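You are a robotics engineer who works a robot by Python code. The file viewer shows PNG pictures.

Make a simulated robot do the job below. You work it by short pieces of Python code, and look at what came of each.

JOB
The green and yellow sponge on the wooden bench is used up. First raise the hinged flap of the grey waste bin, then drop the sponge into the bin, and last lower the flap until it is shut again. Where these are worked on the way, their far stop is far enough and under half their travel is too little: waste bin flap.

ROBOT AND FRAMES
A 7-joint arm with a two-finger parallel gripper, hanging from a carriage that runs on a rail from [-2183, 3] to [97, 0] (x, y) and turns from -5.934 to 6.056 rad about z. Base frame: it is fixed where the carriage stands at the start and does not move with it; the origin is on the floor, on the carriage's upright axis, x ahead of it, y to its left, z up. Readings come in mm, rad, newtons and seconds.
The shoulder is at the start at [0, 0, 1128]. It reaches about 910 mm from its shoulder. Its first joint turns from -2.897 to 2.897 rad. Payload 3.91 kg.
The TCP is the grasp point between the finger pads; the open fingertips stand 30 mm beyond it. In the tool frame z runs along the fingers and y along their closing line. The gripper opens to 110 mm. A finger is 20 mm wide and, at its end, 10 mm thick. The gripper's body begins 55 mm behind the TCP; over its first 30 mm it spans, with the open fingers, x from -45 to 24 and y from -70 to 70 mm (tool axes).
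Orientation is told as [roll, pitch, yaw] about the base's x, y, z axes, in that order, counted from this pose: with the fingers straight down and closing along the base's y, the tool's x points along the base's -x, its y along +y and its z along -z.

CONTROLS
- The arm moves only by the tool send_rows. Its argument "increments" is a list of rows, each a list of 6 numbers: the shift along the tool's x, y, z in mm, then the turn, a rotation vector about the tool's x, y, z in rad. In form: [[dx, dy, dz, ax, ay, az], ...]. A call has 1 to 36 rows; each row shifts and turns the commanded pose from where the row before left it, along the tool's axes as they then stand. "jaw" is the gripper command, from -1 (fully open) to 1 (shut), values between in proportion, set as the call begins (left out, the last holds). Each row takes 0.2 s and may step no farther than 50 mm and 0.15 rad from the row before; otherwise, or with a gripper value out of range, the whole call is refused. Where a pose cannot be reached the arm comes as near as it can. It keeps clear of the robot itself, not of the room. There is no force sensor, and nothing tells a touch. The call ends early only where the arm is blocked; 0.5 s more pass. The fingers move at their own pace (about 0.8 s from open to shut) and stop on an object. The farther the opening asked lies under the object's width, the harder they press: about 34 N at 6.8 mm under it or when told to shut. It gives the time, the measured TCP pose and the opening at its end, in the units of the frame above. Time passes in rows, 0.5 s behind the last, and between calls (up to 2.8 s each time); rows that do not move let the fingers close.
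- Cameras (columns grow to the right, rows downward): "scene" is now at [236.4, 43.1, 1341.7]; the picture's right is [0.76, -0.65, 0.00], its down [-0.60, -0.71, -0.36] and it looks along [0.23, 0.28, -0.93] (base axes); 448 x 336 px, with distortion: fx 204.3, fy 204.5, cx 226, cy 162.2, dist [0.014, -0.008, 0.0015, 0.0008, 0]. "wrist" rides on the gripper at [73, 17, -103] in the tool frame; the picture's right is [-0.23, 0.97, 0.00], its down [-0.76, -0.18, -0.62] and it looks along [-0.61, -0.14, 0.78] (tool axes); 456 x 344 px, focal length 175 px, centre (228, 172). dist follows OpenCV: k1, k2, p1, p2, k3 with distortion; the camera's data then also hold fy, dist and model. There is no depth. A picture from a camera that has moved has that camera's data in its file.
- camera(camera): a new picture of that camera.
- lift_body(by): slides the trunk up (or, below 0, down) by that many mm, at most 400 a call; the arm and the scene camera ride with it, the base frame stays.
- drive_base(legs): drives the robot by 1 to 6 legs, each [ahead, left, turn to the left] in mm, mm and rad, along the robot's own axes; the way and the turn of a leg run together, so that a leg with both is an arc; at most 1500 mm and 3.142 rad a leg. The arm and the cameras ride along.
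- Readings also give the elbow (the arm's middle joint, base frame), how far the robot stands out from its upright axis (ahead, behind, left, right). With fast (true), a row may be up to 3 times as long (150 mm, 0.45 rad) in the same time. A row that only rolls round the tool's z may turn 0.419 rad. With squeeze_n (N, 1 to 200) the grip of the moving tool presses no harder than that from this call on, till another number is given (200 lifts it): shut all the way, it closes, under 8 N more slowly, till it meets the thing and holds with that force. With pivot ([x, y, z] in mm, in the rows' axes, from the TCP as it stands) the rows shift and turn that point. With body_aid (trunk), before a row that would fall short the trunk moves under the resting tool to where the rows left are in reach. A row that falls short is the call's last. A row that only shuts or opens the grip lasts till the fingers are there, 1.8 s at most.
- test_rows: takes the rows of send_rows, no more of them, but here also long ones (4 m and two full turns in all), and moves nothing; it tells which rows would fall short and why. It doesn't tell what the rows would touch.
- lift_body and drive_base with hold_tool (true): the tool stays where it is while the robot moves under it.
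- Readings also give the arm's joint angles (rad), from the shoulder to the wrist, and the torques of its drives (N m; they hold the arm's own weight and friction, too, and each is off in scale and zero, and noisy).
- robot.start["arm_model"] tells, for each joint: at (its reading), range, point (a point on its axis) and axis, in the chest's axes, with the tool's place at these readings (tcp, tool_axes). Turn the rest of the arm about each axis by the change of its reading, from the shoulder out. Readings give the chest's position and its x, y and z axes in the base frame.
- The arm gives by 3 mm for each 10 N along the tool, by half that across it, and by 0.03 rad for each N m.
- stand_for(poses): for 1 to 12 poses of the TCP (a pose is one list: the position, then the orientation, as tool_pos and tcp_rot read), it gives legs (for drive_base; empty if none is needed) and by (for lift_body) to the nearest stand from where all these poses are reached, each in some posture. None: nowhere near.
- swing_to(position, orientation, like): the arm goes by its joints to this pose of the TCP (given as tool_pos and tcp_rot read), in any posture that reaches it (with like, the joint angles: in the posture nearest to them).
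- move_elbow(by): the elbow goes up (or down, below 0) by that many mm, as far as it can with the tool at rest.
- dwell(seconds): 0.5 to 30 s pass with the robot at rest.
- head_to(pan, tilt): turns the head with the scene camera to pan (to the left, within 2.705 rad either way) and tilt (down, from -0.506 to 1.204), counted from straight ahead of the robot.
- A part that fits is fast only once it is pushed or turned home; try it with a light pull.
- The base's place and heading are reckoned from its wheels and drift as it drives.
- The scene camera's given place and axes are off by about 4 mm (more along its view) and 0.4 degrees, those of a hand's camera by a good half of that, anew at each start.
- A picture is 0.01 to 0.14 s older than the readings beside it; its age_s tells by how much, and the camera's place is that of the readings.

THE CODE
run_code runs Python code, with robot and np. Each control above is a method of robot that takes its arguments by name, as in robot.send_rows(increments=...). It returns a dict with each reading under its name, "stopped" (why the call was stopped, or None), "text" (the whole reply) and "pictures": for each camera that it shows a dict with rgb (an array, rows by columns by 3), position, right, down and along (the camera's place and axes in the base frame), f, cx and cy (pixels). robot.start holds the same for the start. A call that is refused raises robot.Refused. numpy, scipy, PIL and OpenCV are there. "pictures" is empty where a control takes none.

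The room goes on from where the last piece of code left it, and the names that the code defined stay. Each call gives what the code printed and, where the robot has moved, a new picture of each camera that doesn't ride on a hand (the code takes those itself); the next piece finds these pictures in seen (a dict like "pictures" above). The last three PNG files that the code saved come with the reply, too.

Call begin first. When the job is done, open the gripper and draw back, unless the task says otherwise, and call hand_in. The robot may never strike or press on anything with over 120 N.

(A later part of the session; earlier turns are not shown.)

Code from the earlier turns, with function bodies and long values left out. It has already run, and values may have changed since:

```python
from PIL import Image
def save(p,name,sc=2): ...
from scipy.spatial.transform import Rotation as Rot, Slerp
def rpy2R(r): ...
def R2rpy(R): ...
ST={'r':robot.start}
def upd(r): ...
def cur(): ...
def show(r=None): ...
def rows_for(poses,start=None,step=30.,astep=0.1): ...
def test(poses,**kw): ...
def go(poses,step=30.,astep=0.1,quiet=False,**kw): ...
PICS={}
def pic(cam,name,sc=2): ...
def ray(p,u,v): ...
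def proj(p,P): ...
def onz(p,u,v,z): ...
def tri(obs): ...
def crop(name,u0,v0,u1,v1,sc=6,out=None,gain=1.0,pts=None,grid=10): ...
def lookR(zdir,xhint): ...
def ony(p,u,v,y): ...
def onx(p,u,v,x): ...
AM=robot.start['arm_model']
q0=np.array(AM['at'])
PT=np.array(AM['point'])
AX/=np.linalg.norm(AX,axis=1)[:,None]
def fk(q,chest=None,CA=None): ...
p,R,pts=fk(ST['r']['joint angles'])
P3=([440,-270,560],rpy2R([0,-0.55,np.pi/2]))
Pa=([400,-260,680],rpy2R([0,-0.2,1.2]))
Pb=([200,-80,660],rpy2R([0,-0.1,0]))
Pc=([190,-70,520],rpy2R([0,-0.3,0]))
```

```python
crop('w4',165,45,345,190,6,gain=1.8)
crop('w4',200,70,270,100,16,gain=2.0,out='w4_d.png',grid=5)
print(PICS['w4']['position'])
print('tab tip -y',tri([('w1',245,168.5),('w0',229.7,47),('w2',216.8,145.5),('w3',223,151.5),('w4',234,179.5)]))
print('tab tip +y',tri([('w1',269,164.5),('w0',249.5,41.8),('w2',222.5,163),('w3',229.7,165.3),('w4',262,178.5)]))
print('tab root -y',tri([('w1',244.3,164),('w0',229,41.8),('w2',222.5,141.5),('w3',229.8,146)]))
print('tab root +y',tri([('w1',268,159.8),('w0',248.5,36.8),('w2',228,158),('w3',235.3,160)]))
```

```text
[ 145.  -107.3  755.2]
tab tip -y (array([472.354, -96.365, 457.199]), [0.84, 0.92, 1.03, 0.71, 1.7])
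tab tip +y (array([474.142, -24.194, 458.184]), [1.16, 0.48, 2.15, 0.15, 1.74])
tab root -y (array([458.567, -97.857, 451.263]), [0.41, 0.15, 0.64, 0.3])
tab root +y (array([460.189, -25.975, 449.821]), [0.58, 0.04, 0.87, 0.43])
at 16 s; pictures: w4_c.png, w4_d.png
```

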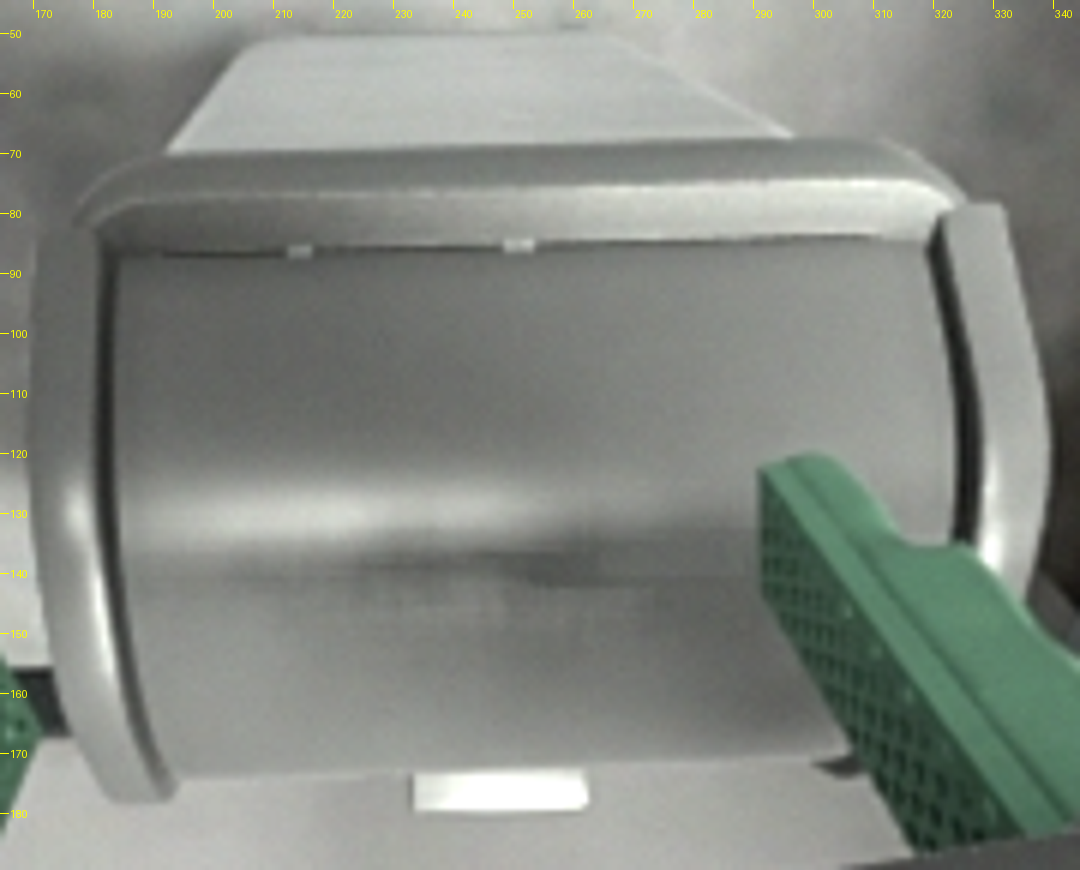

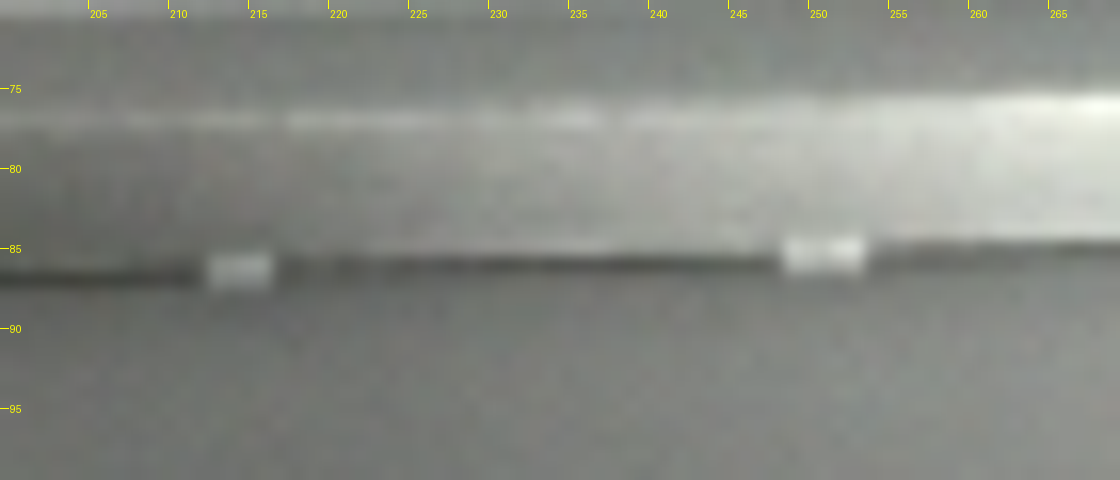

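```python
def sgo(poses,step=30.,astep=0.1,**kw):
    rows=rows_for(poses,step=step,astep=astep)
    tr=rows if len(rows)<=36 else rows_for(poses,step=100,astep=0.3)
    t=robot.test_rows(increments=tr)['text']
    if 'every row is in reach' not in t:
        print('NOT MOVED:',t); return None
    return go(poses,step=step,astep=astep,**kw)
def tip_pose(tip,pitch,yaw=0,back=0):
    R=rpy2R([0,pitch,yaw]); return (np.array(tip,float)-R[:,2]*(30+back),R)
print('lugs',onz(PICS['w4'],214.5,86.5,402),onz(PICS['w4'],251,85.5,402))
Pa=([380,-70,660],rpy2R([0,0.3,0]))
Pb=tip_pose([466,-61,455],0.62,back=70)
print(Pb[0])
sgo([Pa,Pb])
pic('wrist','w5')
```

```text
lugs [ 263.699 -125.298  402.   ] [265.079 -55.365 402.   ]
[524.104 -61.    536.388]
{'stopped': None, 't': 18.9, 'tool_pos': [522.9, -63.4, 538.6], 'tcp_rot': [0.001, 0.625, -0.002], 'finger_gap': 109.8, 'joint angles': [-0.335, 1.084, 1.955, 0.813, -1.78, -1.51, -0.497], 'joint torques': [-1.41, 20.65, -4.66, 0.88, -0.27, -0.67, -0.05], 'elbow': [390.7, 67.8, 907.2], 'trunk travel left (down, up)': [-4.0, 576.0], 'robot x, y, heading': [89.9, -1.0, 0.001]}
at 19 s; pictures: scene, w5.png
```

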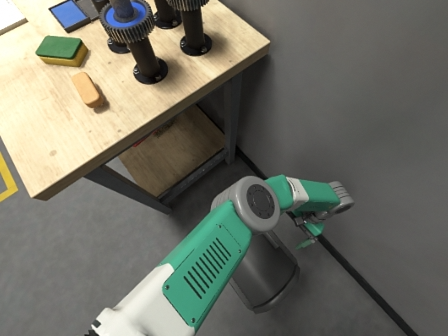

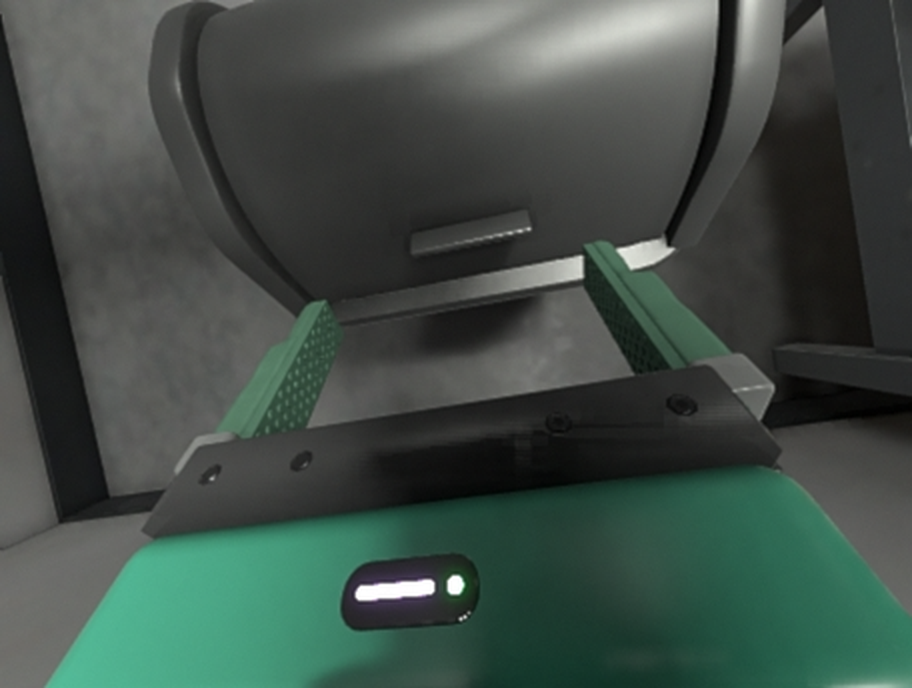

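```python
def fingerpts(gap=None):
    p,R=cur(); g=(gap or ST['r']['finger_gap'])/2
    return np.array([p+R@np.array([x,s*(g+t),30]) for s in (-1,1) for x in (-10,10) for t in (0,10)])
tab=np.array([[472.3,-97.5,459],[474.2,-25.5,459],[458.6,-97.9,451],[460.2,-26,450]])
crop('w5',140,90,325,185,7,gain=1.6,pts=np.vstack([fingerpts(),tab]))
crop('w5',198,98,273,138,16,gain=1.8,out='w5_d.png',grid=5)
```

```text
at 19 s; pictures: w5_c.png, w5_d.png
```

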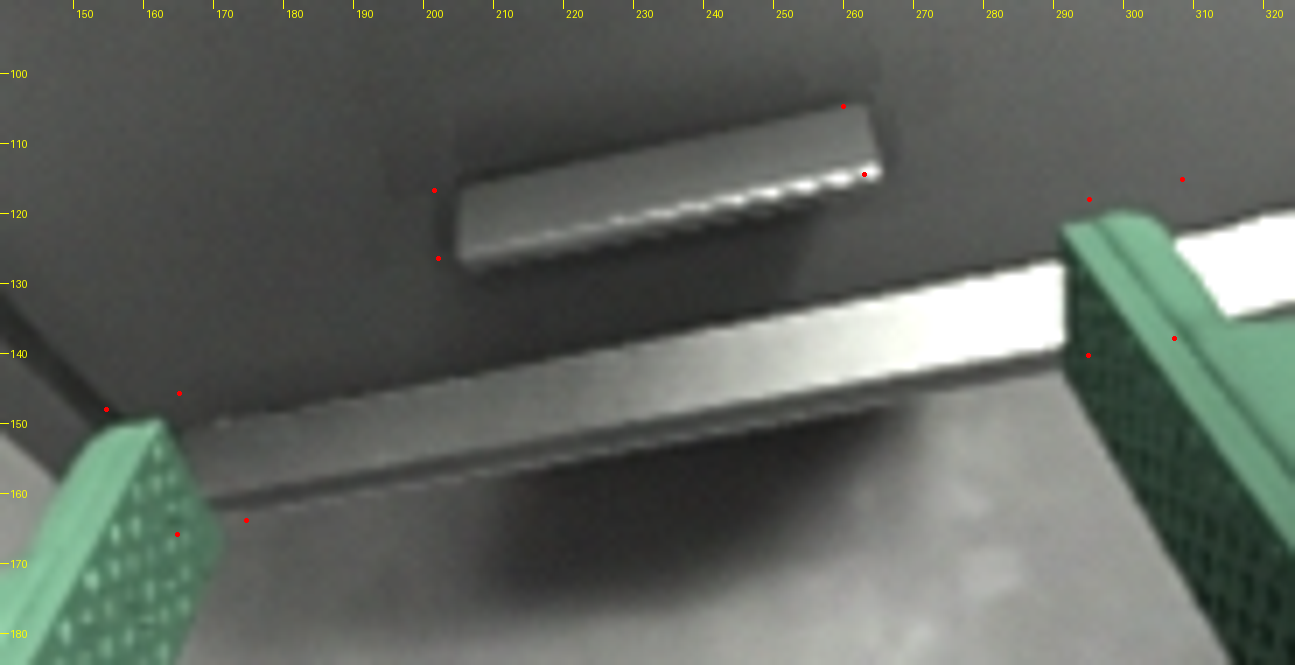

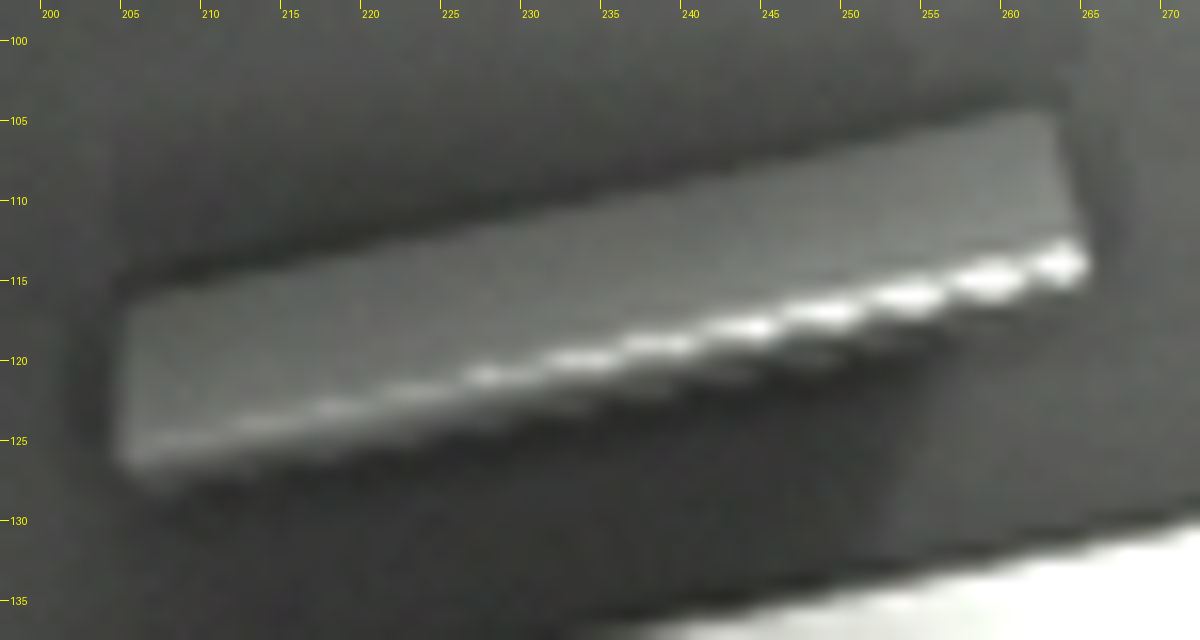

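```python
POSE={}
POSE['w5']=cur()
sgo([tip_pose([466,-57,455],0.62,back=28)])
pic('wrist','w6');POSE['w6']=cur()
crop('w6',185,100,295,170,11,gain=1.8,grid=5)
sgo([tip_pose([440,-57,525],0.25,back=0)])
pic('wrist','w7');POSE['w7']=cur()
crop('w7',185,110,295,190,11,gain=1.8,grid=5)
```

```text
{'stopped': None, 't': 19.7, 'tool_pos': [500.1, -54.4, 500.6], 'tcp_rot': [0.002, 0.625, -0.001], 'finger_gap': 109.8, 'joint angles': [-0.351, 1.033, 2.009, 0.799, -1.775, -1.443, -0.48], 'joint torques': [-0.82, 19.79, -4.45, 0.17, -0.22, -0.61, -0.04], 'elbow': [382.0, 70.3, 884.0], 'trunk travel left (down, up)': [-4.0, 576.0], 'robot x, y, heading': [90.0, -1.0, 0.001]}
{'stopped': None, 't': 20.9, 'tool_pos': [445.5, -60.5, 555.9], 'tcp_rot': [0.004, 0.243, 0.001], 'finger_gap': 109.8, 'joint angles': [-0.71, 1.253, 2.204, 1.674, -1.372, -1.121, -1.079], 'joint torques': [-0.49, 15.7, -6.99, 1.7, -0.3, -0.33, 0.0], 'elbow': [362.5, 191.3, 947.9], 'trunk travel left (down, up)': [-4.0, 576.0], 'robot x, y, heading': [90.0, -1.0, 0.001]}
at 21 s; pictures: scene, w6_c.png, w7.png, w7_c.png
```

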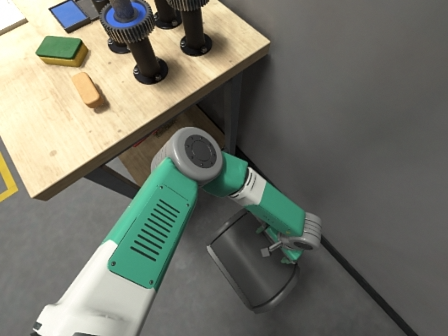

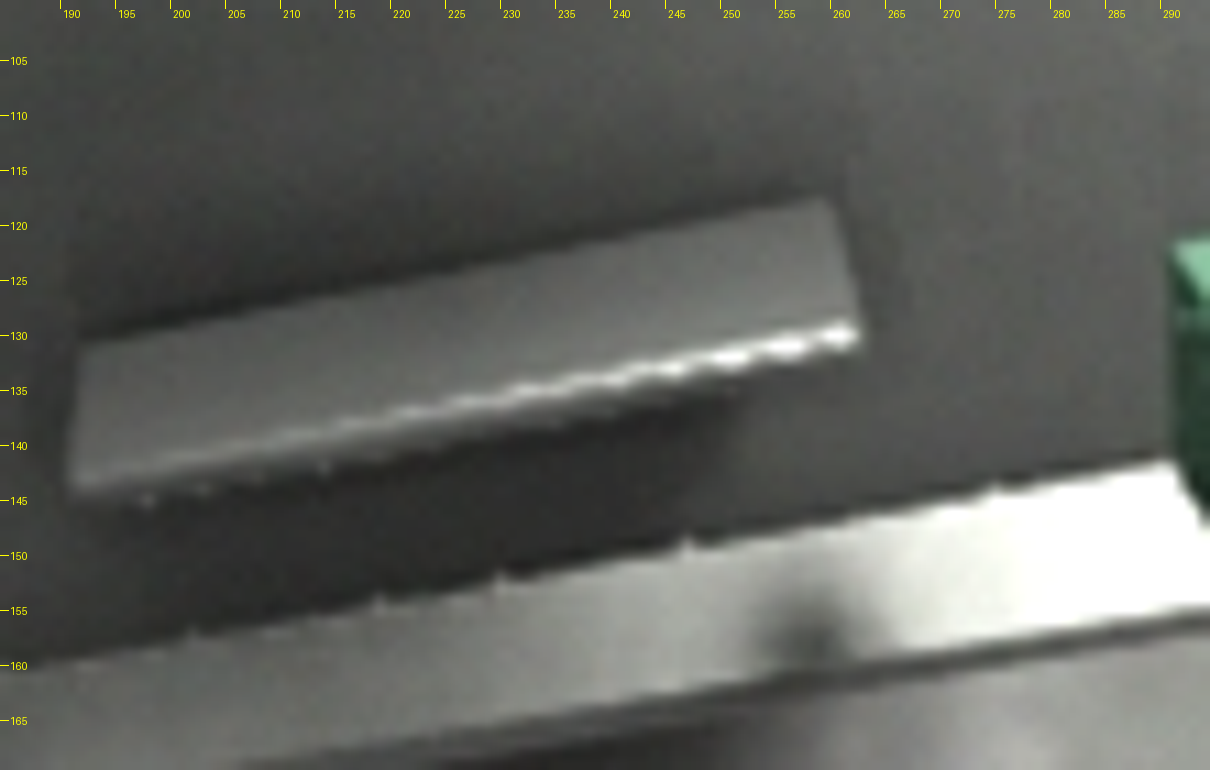

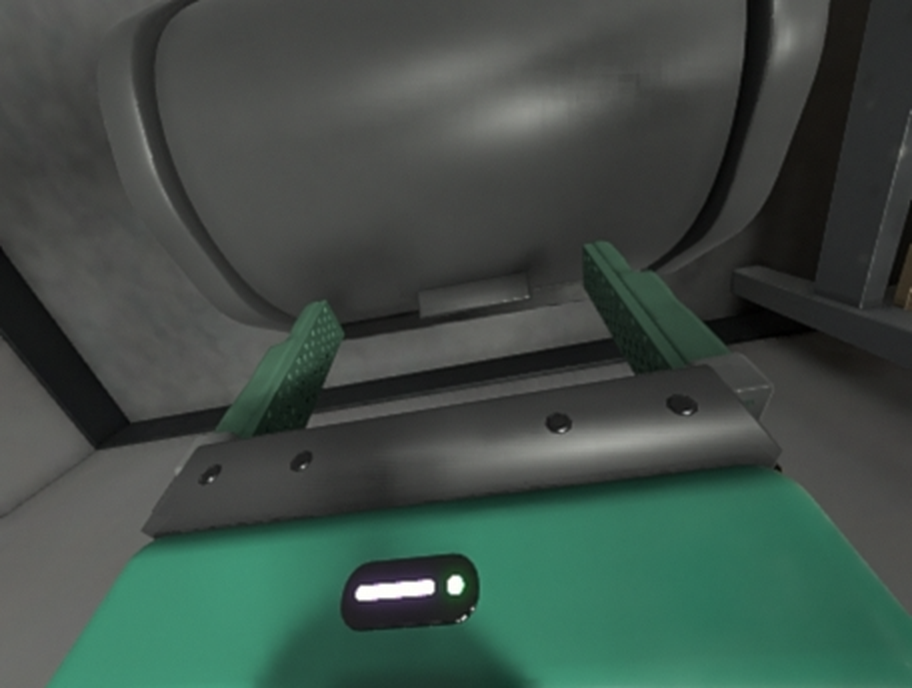

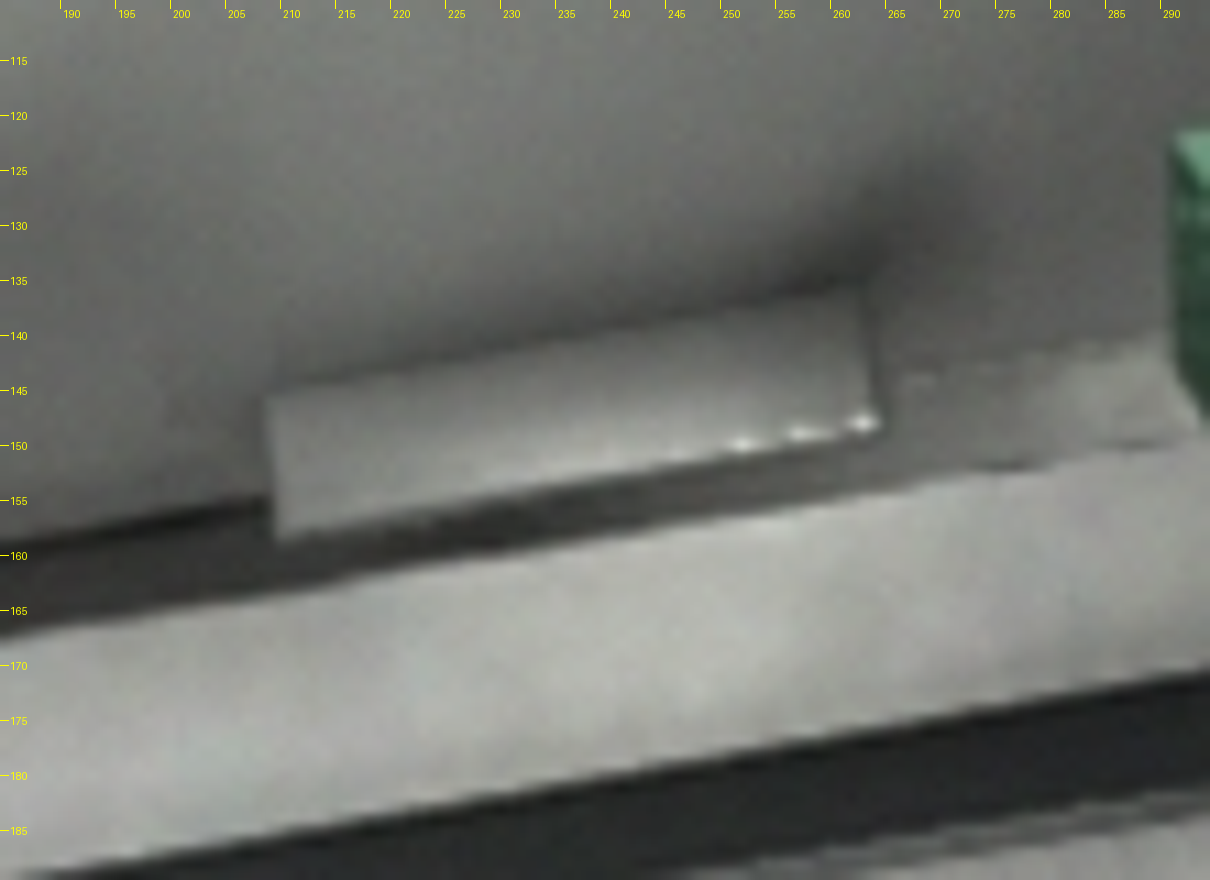

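```python
from scipy.optimize import least_squares
r=upd(robot.dwell(seconds=1.0));show()
OBS={'tipm':[('w1',245,168.5),('w0',229.7,47),('w2',216.8,145.5),('w3',223,151.5),('w4',233.5,179.5),('w5',204.8,126.2),('w6',190.6,143.7),('w7',209.6,158.6)],
'tipp':[('w1',269,164.5),('w0',249.5,41.8),('w2',222.5,163),('w3',229.7,165.3),('w4',262.3,178.5),('w5',265.4,114),('w6',262.8,130),('w7',264.5,148.3)],
'rootm':[('w1',244.3,164),('w0',229,41.8),('w2',222.5,141.5),('w3',229.8,146),('w5',205.2,116.3),('w6',191.6,131),('w7',208.8,145.4)],
'rootp':[('w1',268,159.8),('w0',248.5,36.8),('w2',228,158),('w3',235.3,160),('w5',263,104.2),('w6',259.7,117.5),('w7',262.8,135.5)]}
def corr(p,c):
    C=np.stack([p['right'],p['down'],p['along']],1)
    q=dict(p);q['position']=np.array(p['position'])+C@c[:3];C2=C@Rot.from_rotvec(c[3:6]).as_matrix()
    q['right'],q['down'],q['along']=C2.T;return q
def resid(x):
    c=x[:6];res=[]
    for i,(k,ob) in enumerate(OBS.items()):
        for n,u,v in ob: res+=list((proj(corr(PICS[n],c),x[7+3*i:10+3*i])[0]-[u,v])/0.6)
    p,R=POSE['w5']
    for (xx,yy),uv in [((10,54.9),(291.3,122)),((10,-54.9),(162.4,149.3)),((-10,54.9),(291.6,143.5)),((-10,-54.9),(171.3,166.5))]:
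        res+=list((proj(corr(PICS['w5'],c),p+R@np.array([xx,yy,30+x[6]]))[0]-uv)/1.0)
    res+=list(c[:3]/2.5)+list(c[3:]/0.005)+[x[6]/1.5]
    return np.array(res)
x0=np.r_[np.zeros(7),tab.ravel()]
sol=least_squares(resid,x0);print(sol.x[:7],sol.x[7:].reshape(-1,3),np.sqrt(np.mean(sol.fun**2)));print(sol.fun[-15:])
CAL=sol.x[:6].copy()
```

```text
{'stopped': None, 't': 21.9, 'tool_pos': [445.2, -60.3, 555.6], 'tcp_rot': [0.004, 0.246, 0.0], 'finger_gap': 109.8, 'joint angles': [-0.709, 1.251, 2.203, 1.67, -1.377, -1.122, -1.073], 'joint torques': [-0.8, 16.41, -6.77, 1.76, -0.18, -0.19, -0.07], 'elbow': [361.4, 191.5, 950.2], 'trunk travel left (down, up)': [-4.0, 576.0], 'robot x, y, heading': [90.0, -1.0, 0.001]}
[ 1.453 -1.396 -1.609  0.003  0.007  0.    -1.224] [[470.11  -92.059 454.172]
 [471.576 -18.345 454.477]
 [455.54  -91.202 444.991]
 [456.997 -18.061 444.395]] 0.7437942613394692
[ 0.126 -0.429 -0.066 -0.583 -0.102  0.034  0.596  0.191  0.581 -0.559 -0.643  0.528  1.497  0.046 -0.816]
at 22 s; pictures: scene
```

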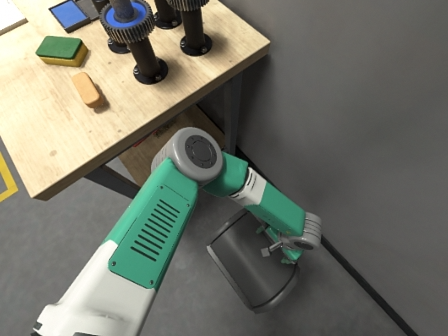

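```python
RAW={}
for n in list(PICS):
    if n[0]=='w': RAW[n]=PICS[n];PICS[n]=corr(PICS[n],CAL)
def pic(cam,name,sc=2):
    r=robot.camera(camera=cam); p=r['pictures'][cam]; RAW[name]=p
    if cam=='wrist': p=corr(p,CAL)
    PICS[name]=p; POSE[name]=cur(); save(p,name+'.png',sc); return p
print('rear +y',tri([('w1',290.3,89),('w4',319.3,84.5),('w2',293,152)]))
print('rear -y',tri([('w1',203.5,106.5),('w4',184,87)]))
print('front +y',tri([('w1',298,160),('w0',273.5,38.5),('w5',333,118.5)]))
print('cheek rear corner',tri([('w2',316.5,57.5),('w3',364,38.8)]))
print('cheek front corner',tri([('w2',191.5,86),('w3',190,81)]))
for n,pts in [('w2',[(224,163.5),(229,170),(235,177),(243,181.5),(255,183),(267,181.5),(277,177),(285,170),(289,162),(293,152)]),('w3',[(231,165),(236,171),(243,177.5),(252,182),(265,184.5),(280,181.5),(290,176),(298,168)])]:
    print(np.array([ony(PICS[n],u,v,83) for u,v in pts]))
print('lugs',onz(PICS['w4'],214.5,86.5,394),onz(PICS['w4'],251,85.5,394))
```

```text
rear +y (array([265.821,  81.319, 402.096]), [1.02, 0.22, 0.97])
rear -y (array([ 259.466, -182.009,  401.863]), [0.92, 1.5])
front +y (array([485.044,  79.196, 398.8  ]), [0.15, 0.26, 0.48])
cheek rear corner (array([ 255.125, -205.459,  397.032]), [0.24, 0.32])
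cheek front corner (array([ 482.715, -215.87 ,  402.92 ]), [0.17, 0.28])
[[487.821  83.    394.745]
 [473.392  83.    423.123]
 [456.734  83.    452.43 ]
 [433.728  83.    472.858]
 [398.262  83.    484.787]
 [362.181  83.    486.611]
 [330.284  83.    477.562]
 [301.937  83.    459.006]
 [283.537  83.    434.074]
 [262.49   83.    400.904]]
[[480.623  83.    411.373]
 [468.549  83.    432.668]
 [451.528  83.    455.705]
 [428.854  83.    473.106]
 [395.493  83.    486.178]
 [355.113  83.    484.783]
 [326.445  83.    474.335]
 [301.06   83.    456.006]]
lugs [ 263.526 -121.543  394.   ] [264.698 -49.992 394.   ]
at 22 s; pictures: none, as the robot has not moved
```

```python
YAW=-0.02
TIP0=np.array([463.0,-55,445.0])
sgo([tip_pose(TIP0,0.55,YAW,back=50),tip_pose(TIP0,0.65,YAW,back=30)],step=20,astep=0.07)
sgo([tip_pose(TIP0,0.65,YAW,back=12)],step=6)
print(tip_pose(TIP0,0.65,YAW,back=12)[0])
pic('wrist','w8')
TAB=sol.x[7:].reshape(-1,3)
crop('w8',140,100,325,190,7,gain=1.6,pts=np.vstack([fingerpts(),TAB]))
```

```text
{'stopped': None, 't': 23.8, 'tool_pos': [502.5, -57.3, 493.1], 'tcp_rot': [-0.011, 0.644, -0.024], 'finger_gap': 109.8, 'joint angles': [-0.276, 0.993, 1.965, 0.66, -1.782, -1.47, -0.394], 'joint torques': [-1.24, 19.34, -3.99, 0.03, -0.15, -0.67, -0.06], 'elbow': [377.5, 45.3, 876.0], 'trunk travel left (down, up)': [-4.0, 576.0], 'robot x, y, heading': [90.0, -1.0, 0.001]}
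{'stopped': None, 't': 25.2, 'tool_pos': [488.5, -54.3, 477.2], 'tcp_rot': [0.003, 0.658, -0.014], 'finger_gap': 109.8, 'joint angles': [-0.279, 0.965, 1.974, 0.653, -1.765, -1.459, -0.398], 'joint torques': [-0.88, 18.93, -3.66, 0.94, -0.27, -0.71, -0.09], 'elbow': [371.0, 47.5, 867.3], 'trunk travel left (down, up)': [-4.0, 576.0], 'robot x, y, heading': [90.0, -1.0, 0.001]}
[488.413 -55.508 478.436]
at 25 s; pictures: scene, w8.png, w8_c.png
```

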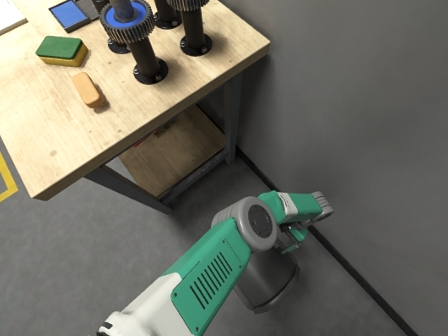

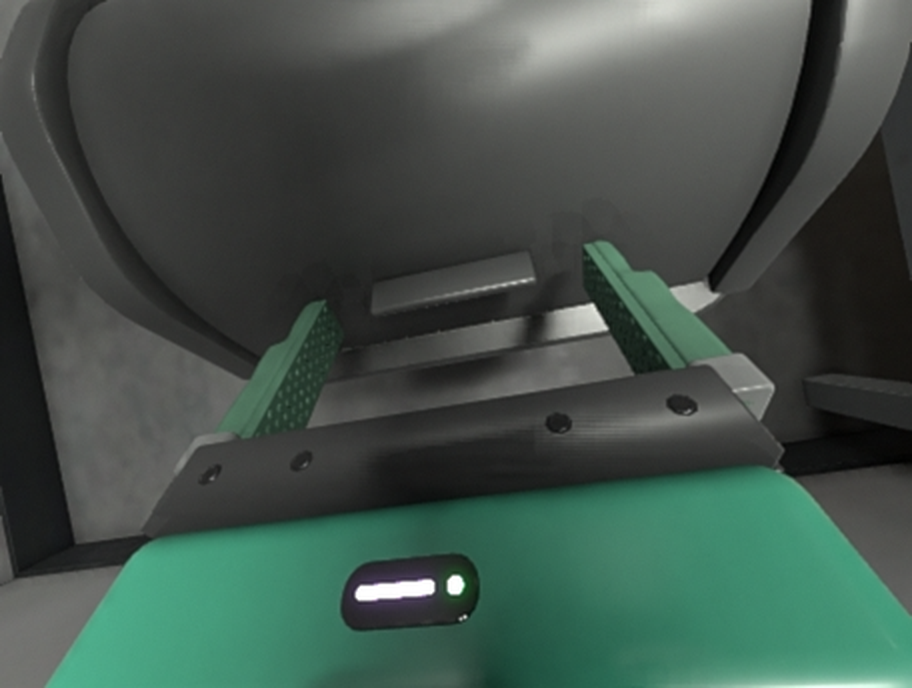

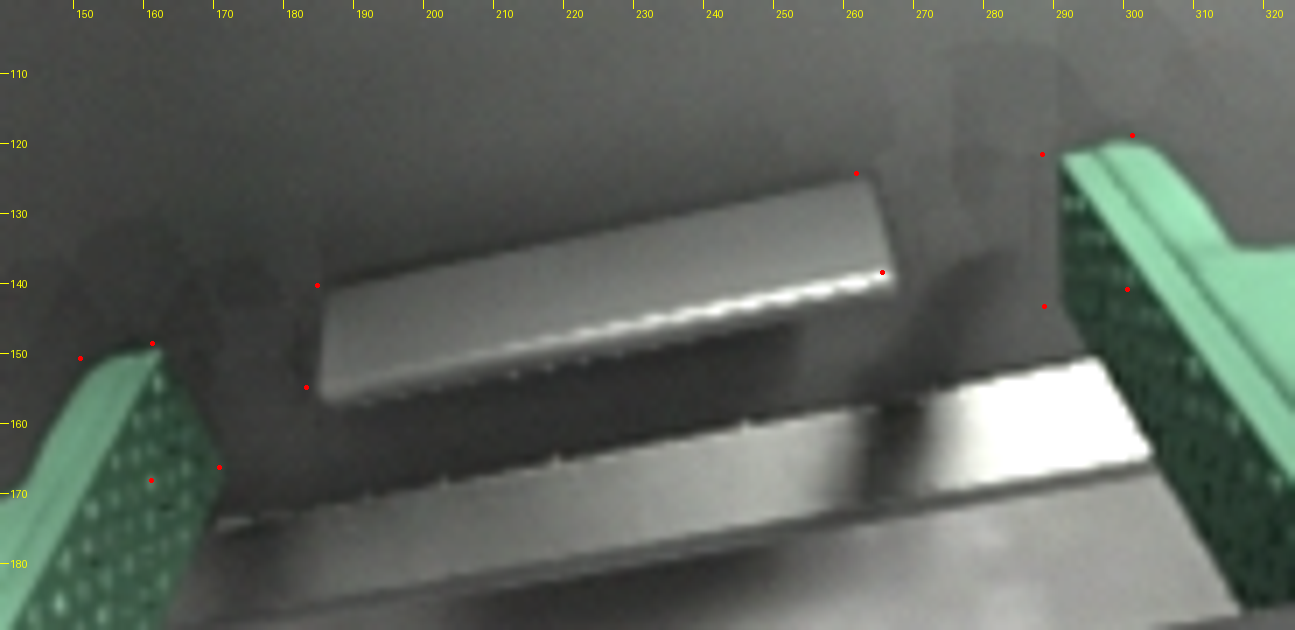

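```python
r=upd(robot.send_rows(increments=[[0.3,-0.3,5.5,0,0,0],[0.3,-0.3,5.5,0,0,0]]));show()
print(tip_pose(TIP0,0.65,YAW)[0])
pic('wrist','w9')
r=upd(robot.send_rows(increments=[[0,0,0,0,0,0]]*6,jaw=1,squeeze_n=18));show()
pic('wrist','w10')
crop('w10',140,100,325,190,7,gain=1.6,pts=np.vstack([fingerpts(),TAB]))
```

```text
{'stopped': None, 't': 26.0, 'tool_pos': [480.7, -55.4, 469.0], 'tcp_rot': [0.003, 0.658, -0.014], 'finger_gap': 109.8, 'joint angles': [-0.281, 0.946, 1.974, 0.648, -1.754, -1.445, -0.398], 'joint torques': [-1.09, 18.94, -3.66, 1.01, -0.12, -0.54, 0.07], 'elbow': [367.7, 44.7, 862.4], 'trunk travel left (down, up)': [-4.0, 576.0], 'robot x, y, heading': [90.0, -1.0, 0.001]}
[481.152 -55.363 468.883]
{'stopped': None, 't': 28.7, 'tool_pos': [481.4, -55.6, 469.7], 'tcp_rot': [0.002, 0.658, -0.016], 'finger_gap': 74.7, 'joint angles': [-0.284, 0.946, 1.976, 0.654, -1.752, -1.443, -0.4], 'joint torques': [-1.48, 18.17, -3.12, 0.03, -0.14, -1.2, 0.0], 'elbow': [368.9, 44.1, 863.4], 'trunk travel left (down, up)': [-4.0, 576.0], 'robot x, y, heading': [90.0, -1.0, 0.001]}
at 29 s; pictures: scene, w9.png, w10.png, w10_c.png
```

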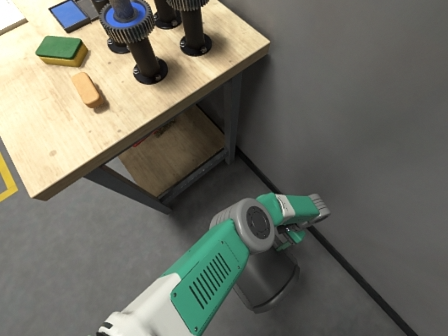

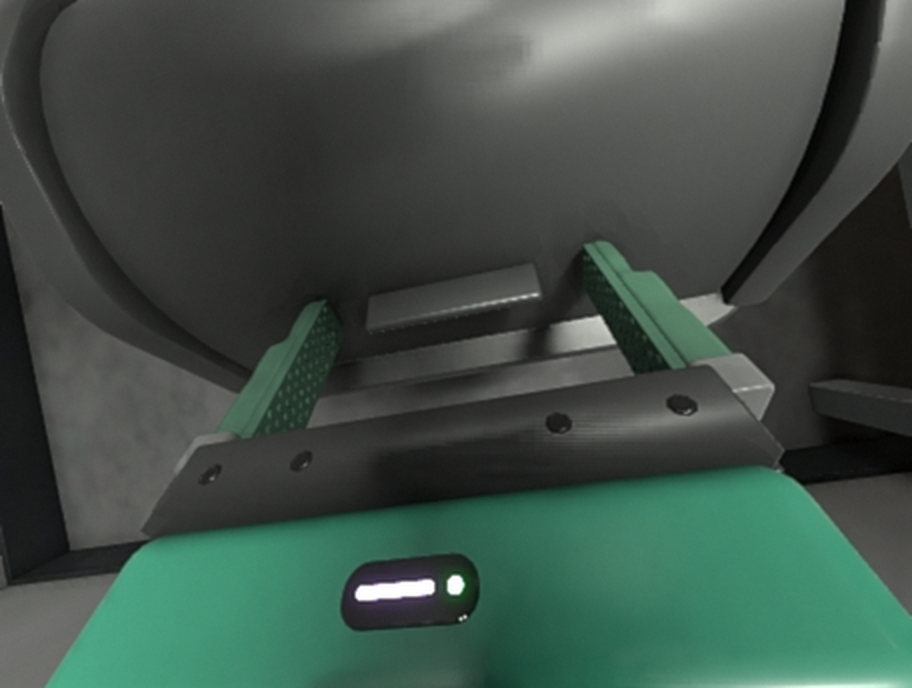

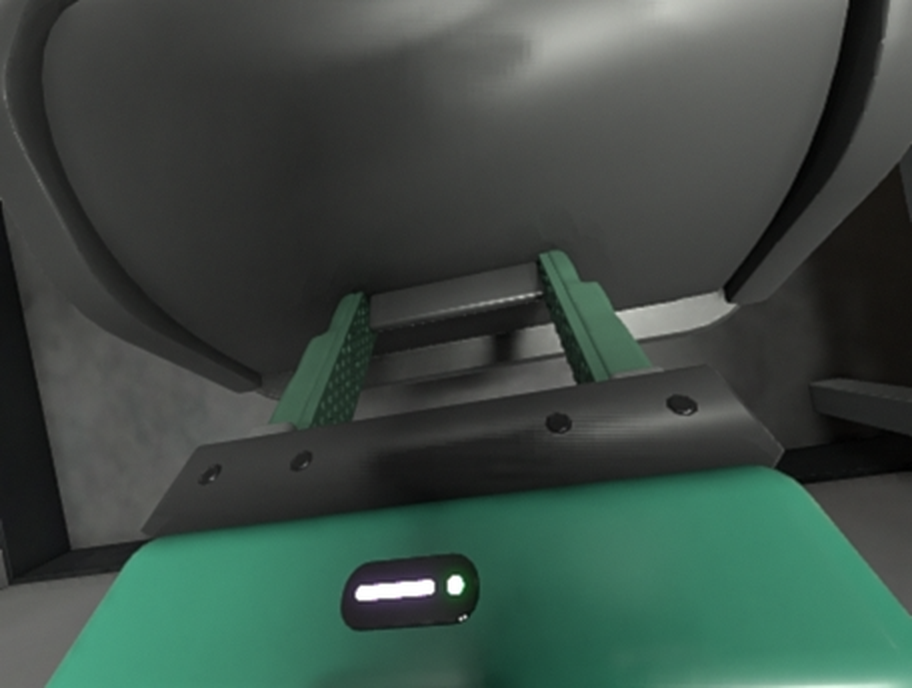

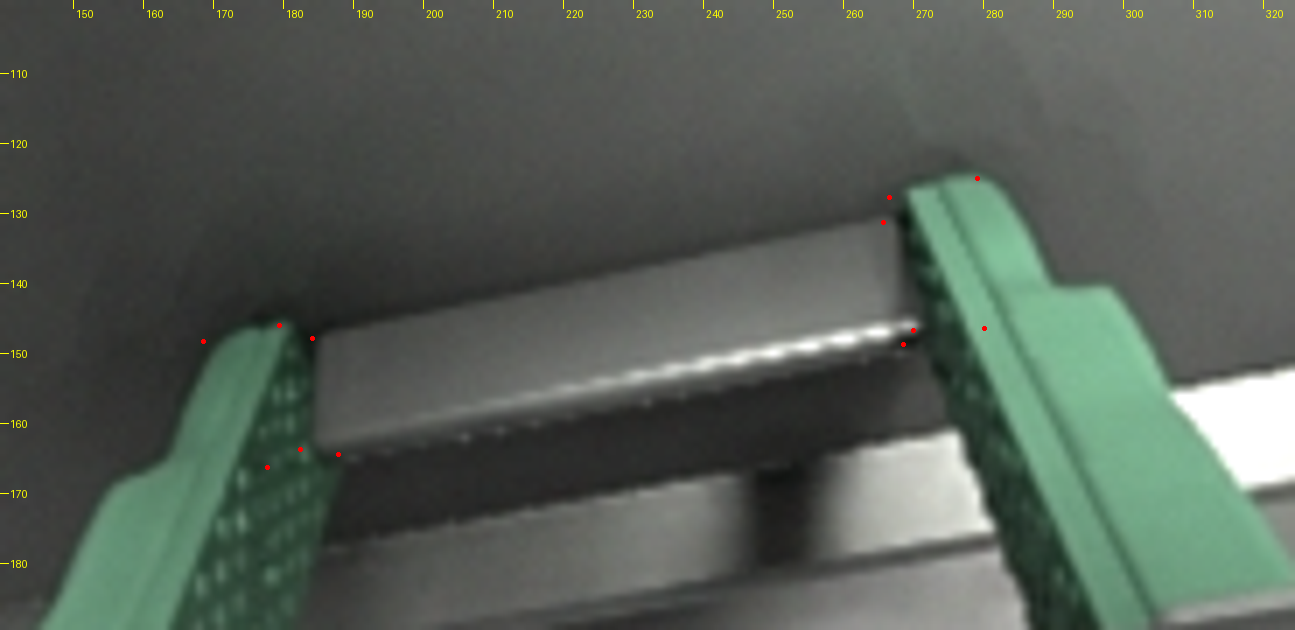

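```python
H=np.array([263.5,-51,397.]);HA=np.array([0.02,1,0]);HA/=np.linalg.norm(HA)
G0=cur();CMD=[G0[0].copy(),G0[1].copy()]
GRIPPT=np.array([467.,-55,450.])
def arc(th,rel=0.,H=None,dp=np.zeros(3)):
    H=globals()['H'] if H is None else H
    Q=Rot.from_rotvec(-HA*th).as_matrix();Qr=Rot.from_rotvec(HA*rel).as_matrix()
    p=GRIPPT+Qr@(G0[0]-GRIPPT);R=Qr@G0[1]
    return H+Q@(p-H)+dp,Q@R
def cgo(poses,step=30.,astep=0.1,check=True,**kw):
    rows=rows_for(poses,start=tuple(CMD),step=step,astep=astep)
    assert len(rows)<=36,len(rows)
    t=robot.test_rows(increments=rows)['text']
    if 'every row is in reach' not in t:
        print('NOT MOVED:',t); return None
    r=upd(robot.send_rows(increments=rows,**kw))
    CMD[0],CMD[1]=np.array(poses[-1][0],float),poses[-1][1]
    show(r);p,R=cur();print('err',p-CMD[0],Rot.from_matrix(R@CMD[1].T).as_rotvec())
    return r
cgo([arc(t) for t in np.linspace(0.0175,0.07,4)])
pic('wrist','w11')
```

```text
{'stopped': None, 't': 29.9, 'tool_pos': [476.2, -55.4, 482.3], 'tcp_rot': [0.003, 0.578, -0.017], 'finger_gap': 75.0, 'joint angles': [-0.428, 1.03, 2.079, 0.949, -1.721, -1.347, -0.557], 'joint torques': [-0.26, 18.02, -5.08, 1.21, -0.57, -1.52, 0.14], 'elbow': [373.2, 92.9, 881.9], 'trunk travel left (down, up)': [-4.0, 576.0], 'robot x, y, heading': [90.0, -1.0, 0.001]}
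err [ 0.417  0.088 -2.466] [ 0.001 -0.01  -0.002]
at 30 s; pictures: scene, w11.png
```

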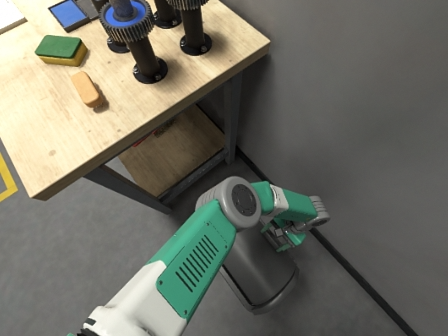

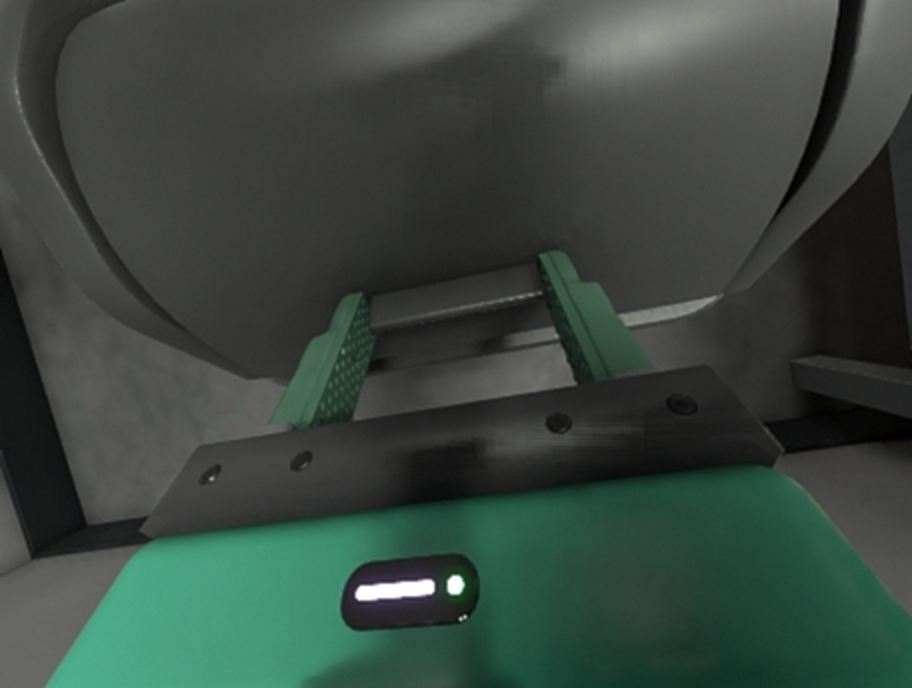

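```python
def side(names,out,sc=2,gain=1.8,box=None):
    ims=[]
    for n in names:
        a=np.clip(PICS[n]['rgb'].astype(float)*gain,0,255).astype(np.uint8)
        im=Image.fromarray(a)
        if box: im=im.crop(box)
        ims.append(np.array(im.resize((im.width*sc,im.height*sc),Image.BICUBIC)))
    Image.fromarray(np.vstack(ims)).save(out)
side(['w10','w11'],'cmp.png',3,1.9,(0,0,456,205))
pic('scene','s11')
side(['s2','s11'],'cmp2.png',6,2.0,(195,220,320,325))
```

```text
at 30 s; pictures: cmp.png, s11.png, cmp2.png
```

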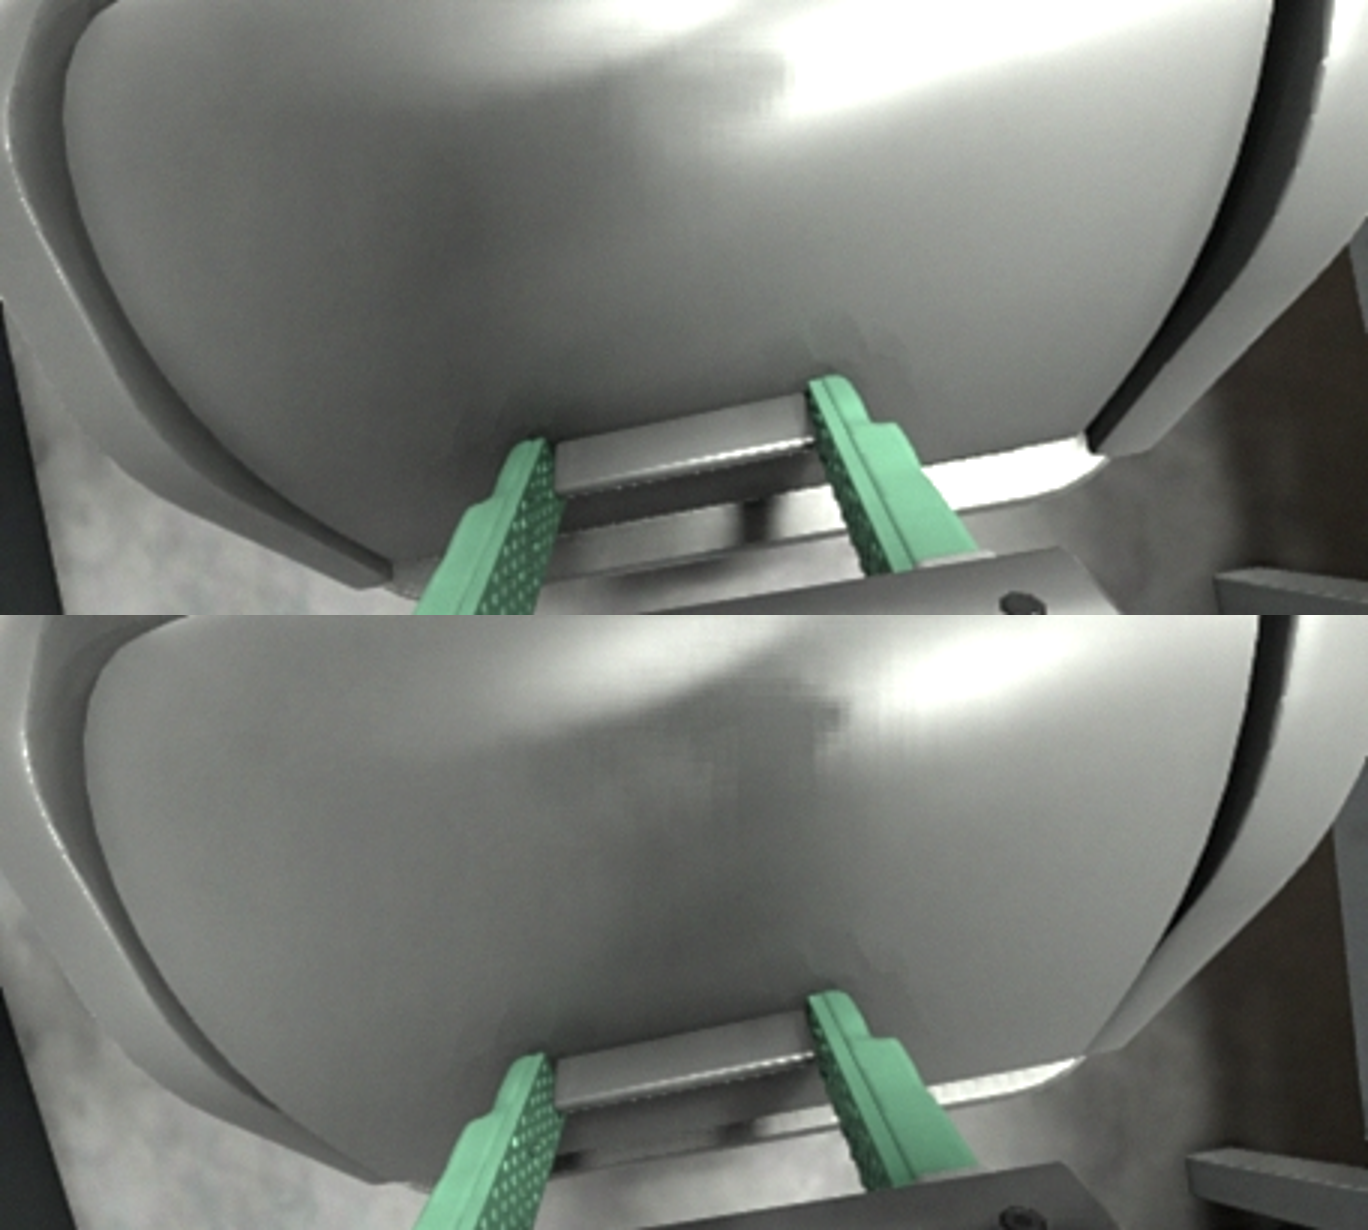

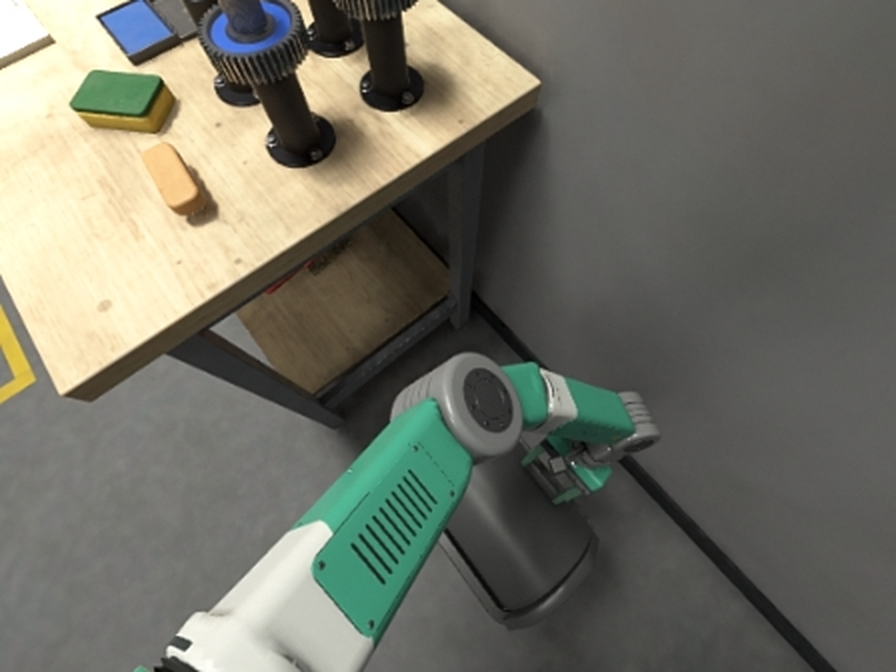

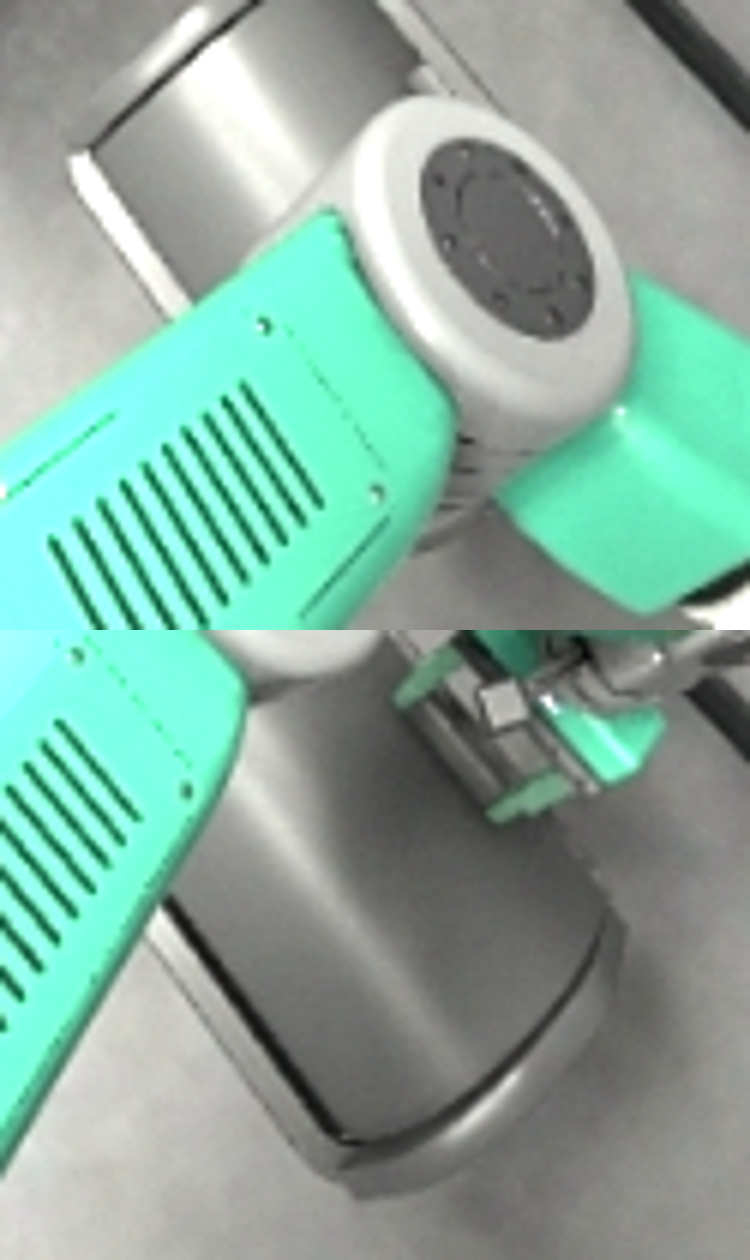

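```python
crop('w10',0,0,140,200,6,gain=2.2,out='a.png');crop('w11',0,0,140,200,6,gain=2.2,out='b.png')
A=np.hstack([np.array(Image.open('a.png')),np.array(Image.open('b.png'))]);Image.fromarray(A).save('L.png')
crop('w10',320,0,456,170,6,gain=1.7,out='a.png');crop('w11',320,0,456,170,6,gain=1.7,out='b.png')
A=np.hstack([np.array(Image.open('a.png')),np.array(Image.open('b.png'))]);Image.fromarray(A).save('Rr.png')
import os;os.remove('a.png');os.remove('b.png')
gl=G0[1].T@(GRIPPT-G0[0]);p,R=cur();print(p+R@gl)
```

```text
[463.421 -54.789 461.512]
at 30 s; pictures: L.png, Rr.png
```

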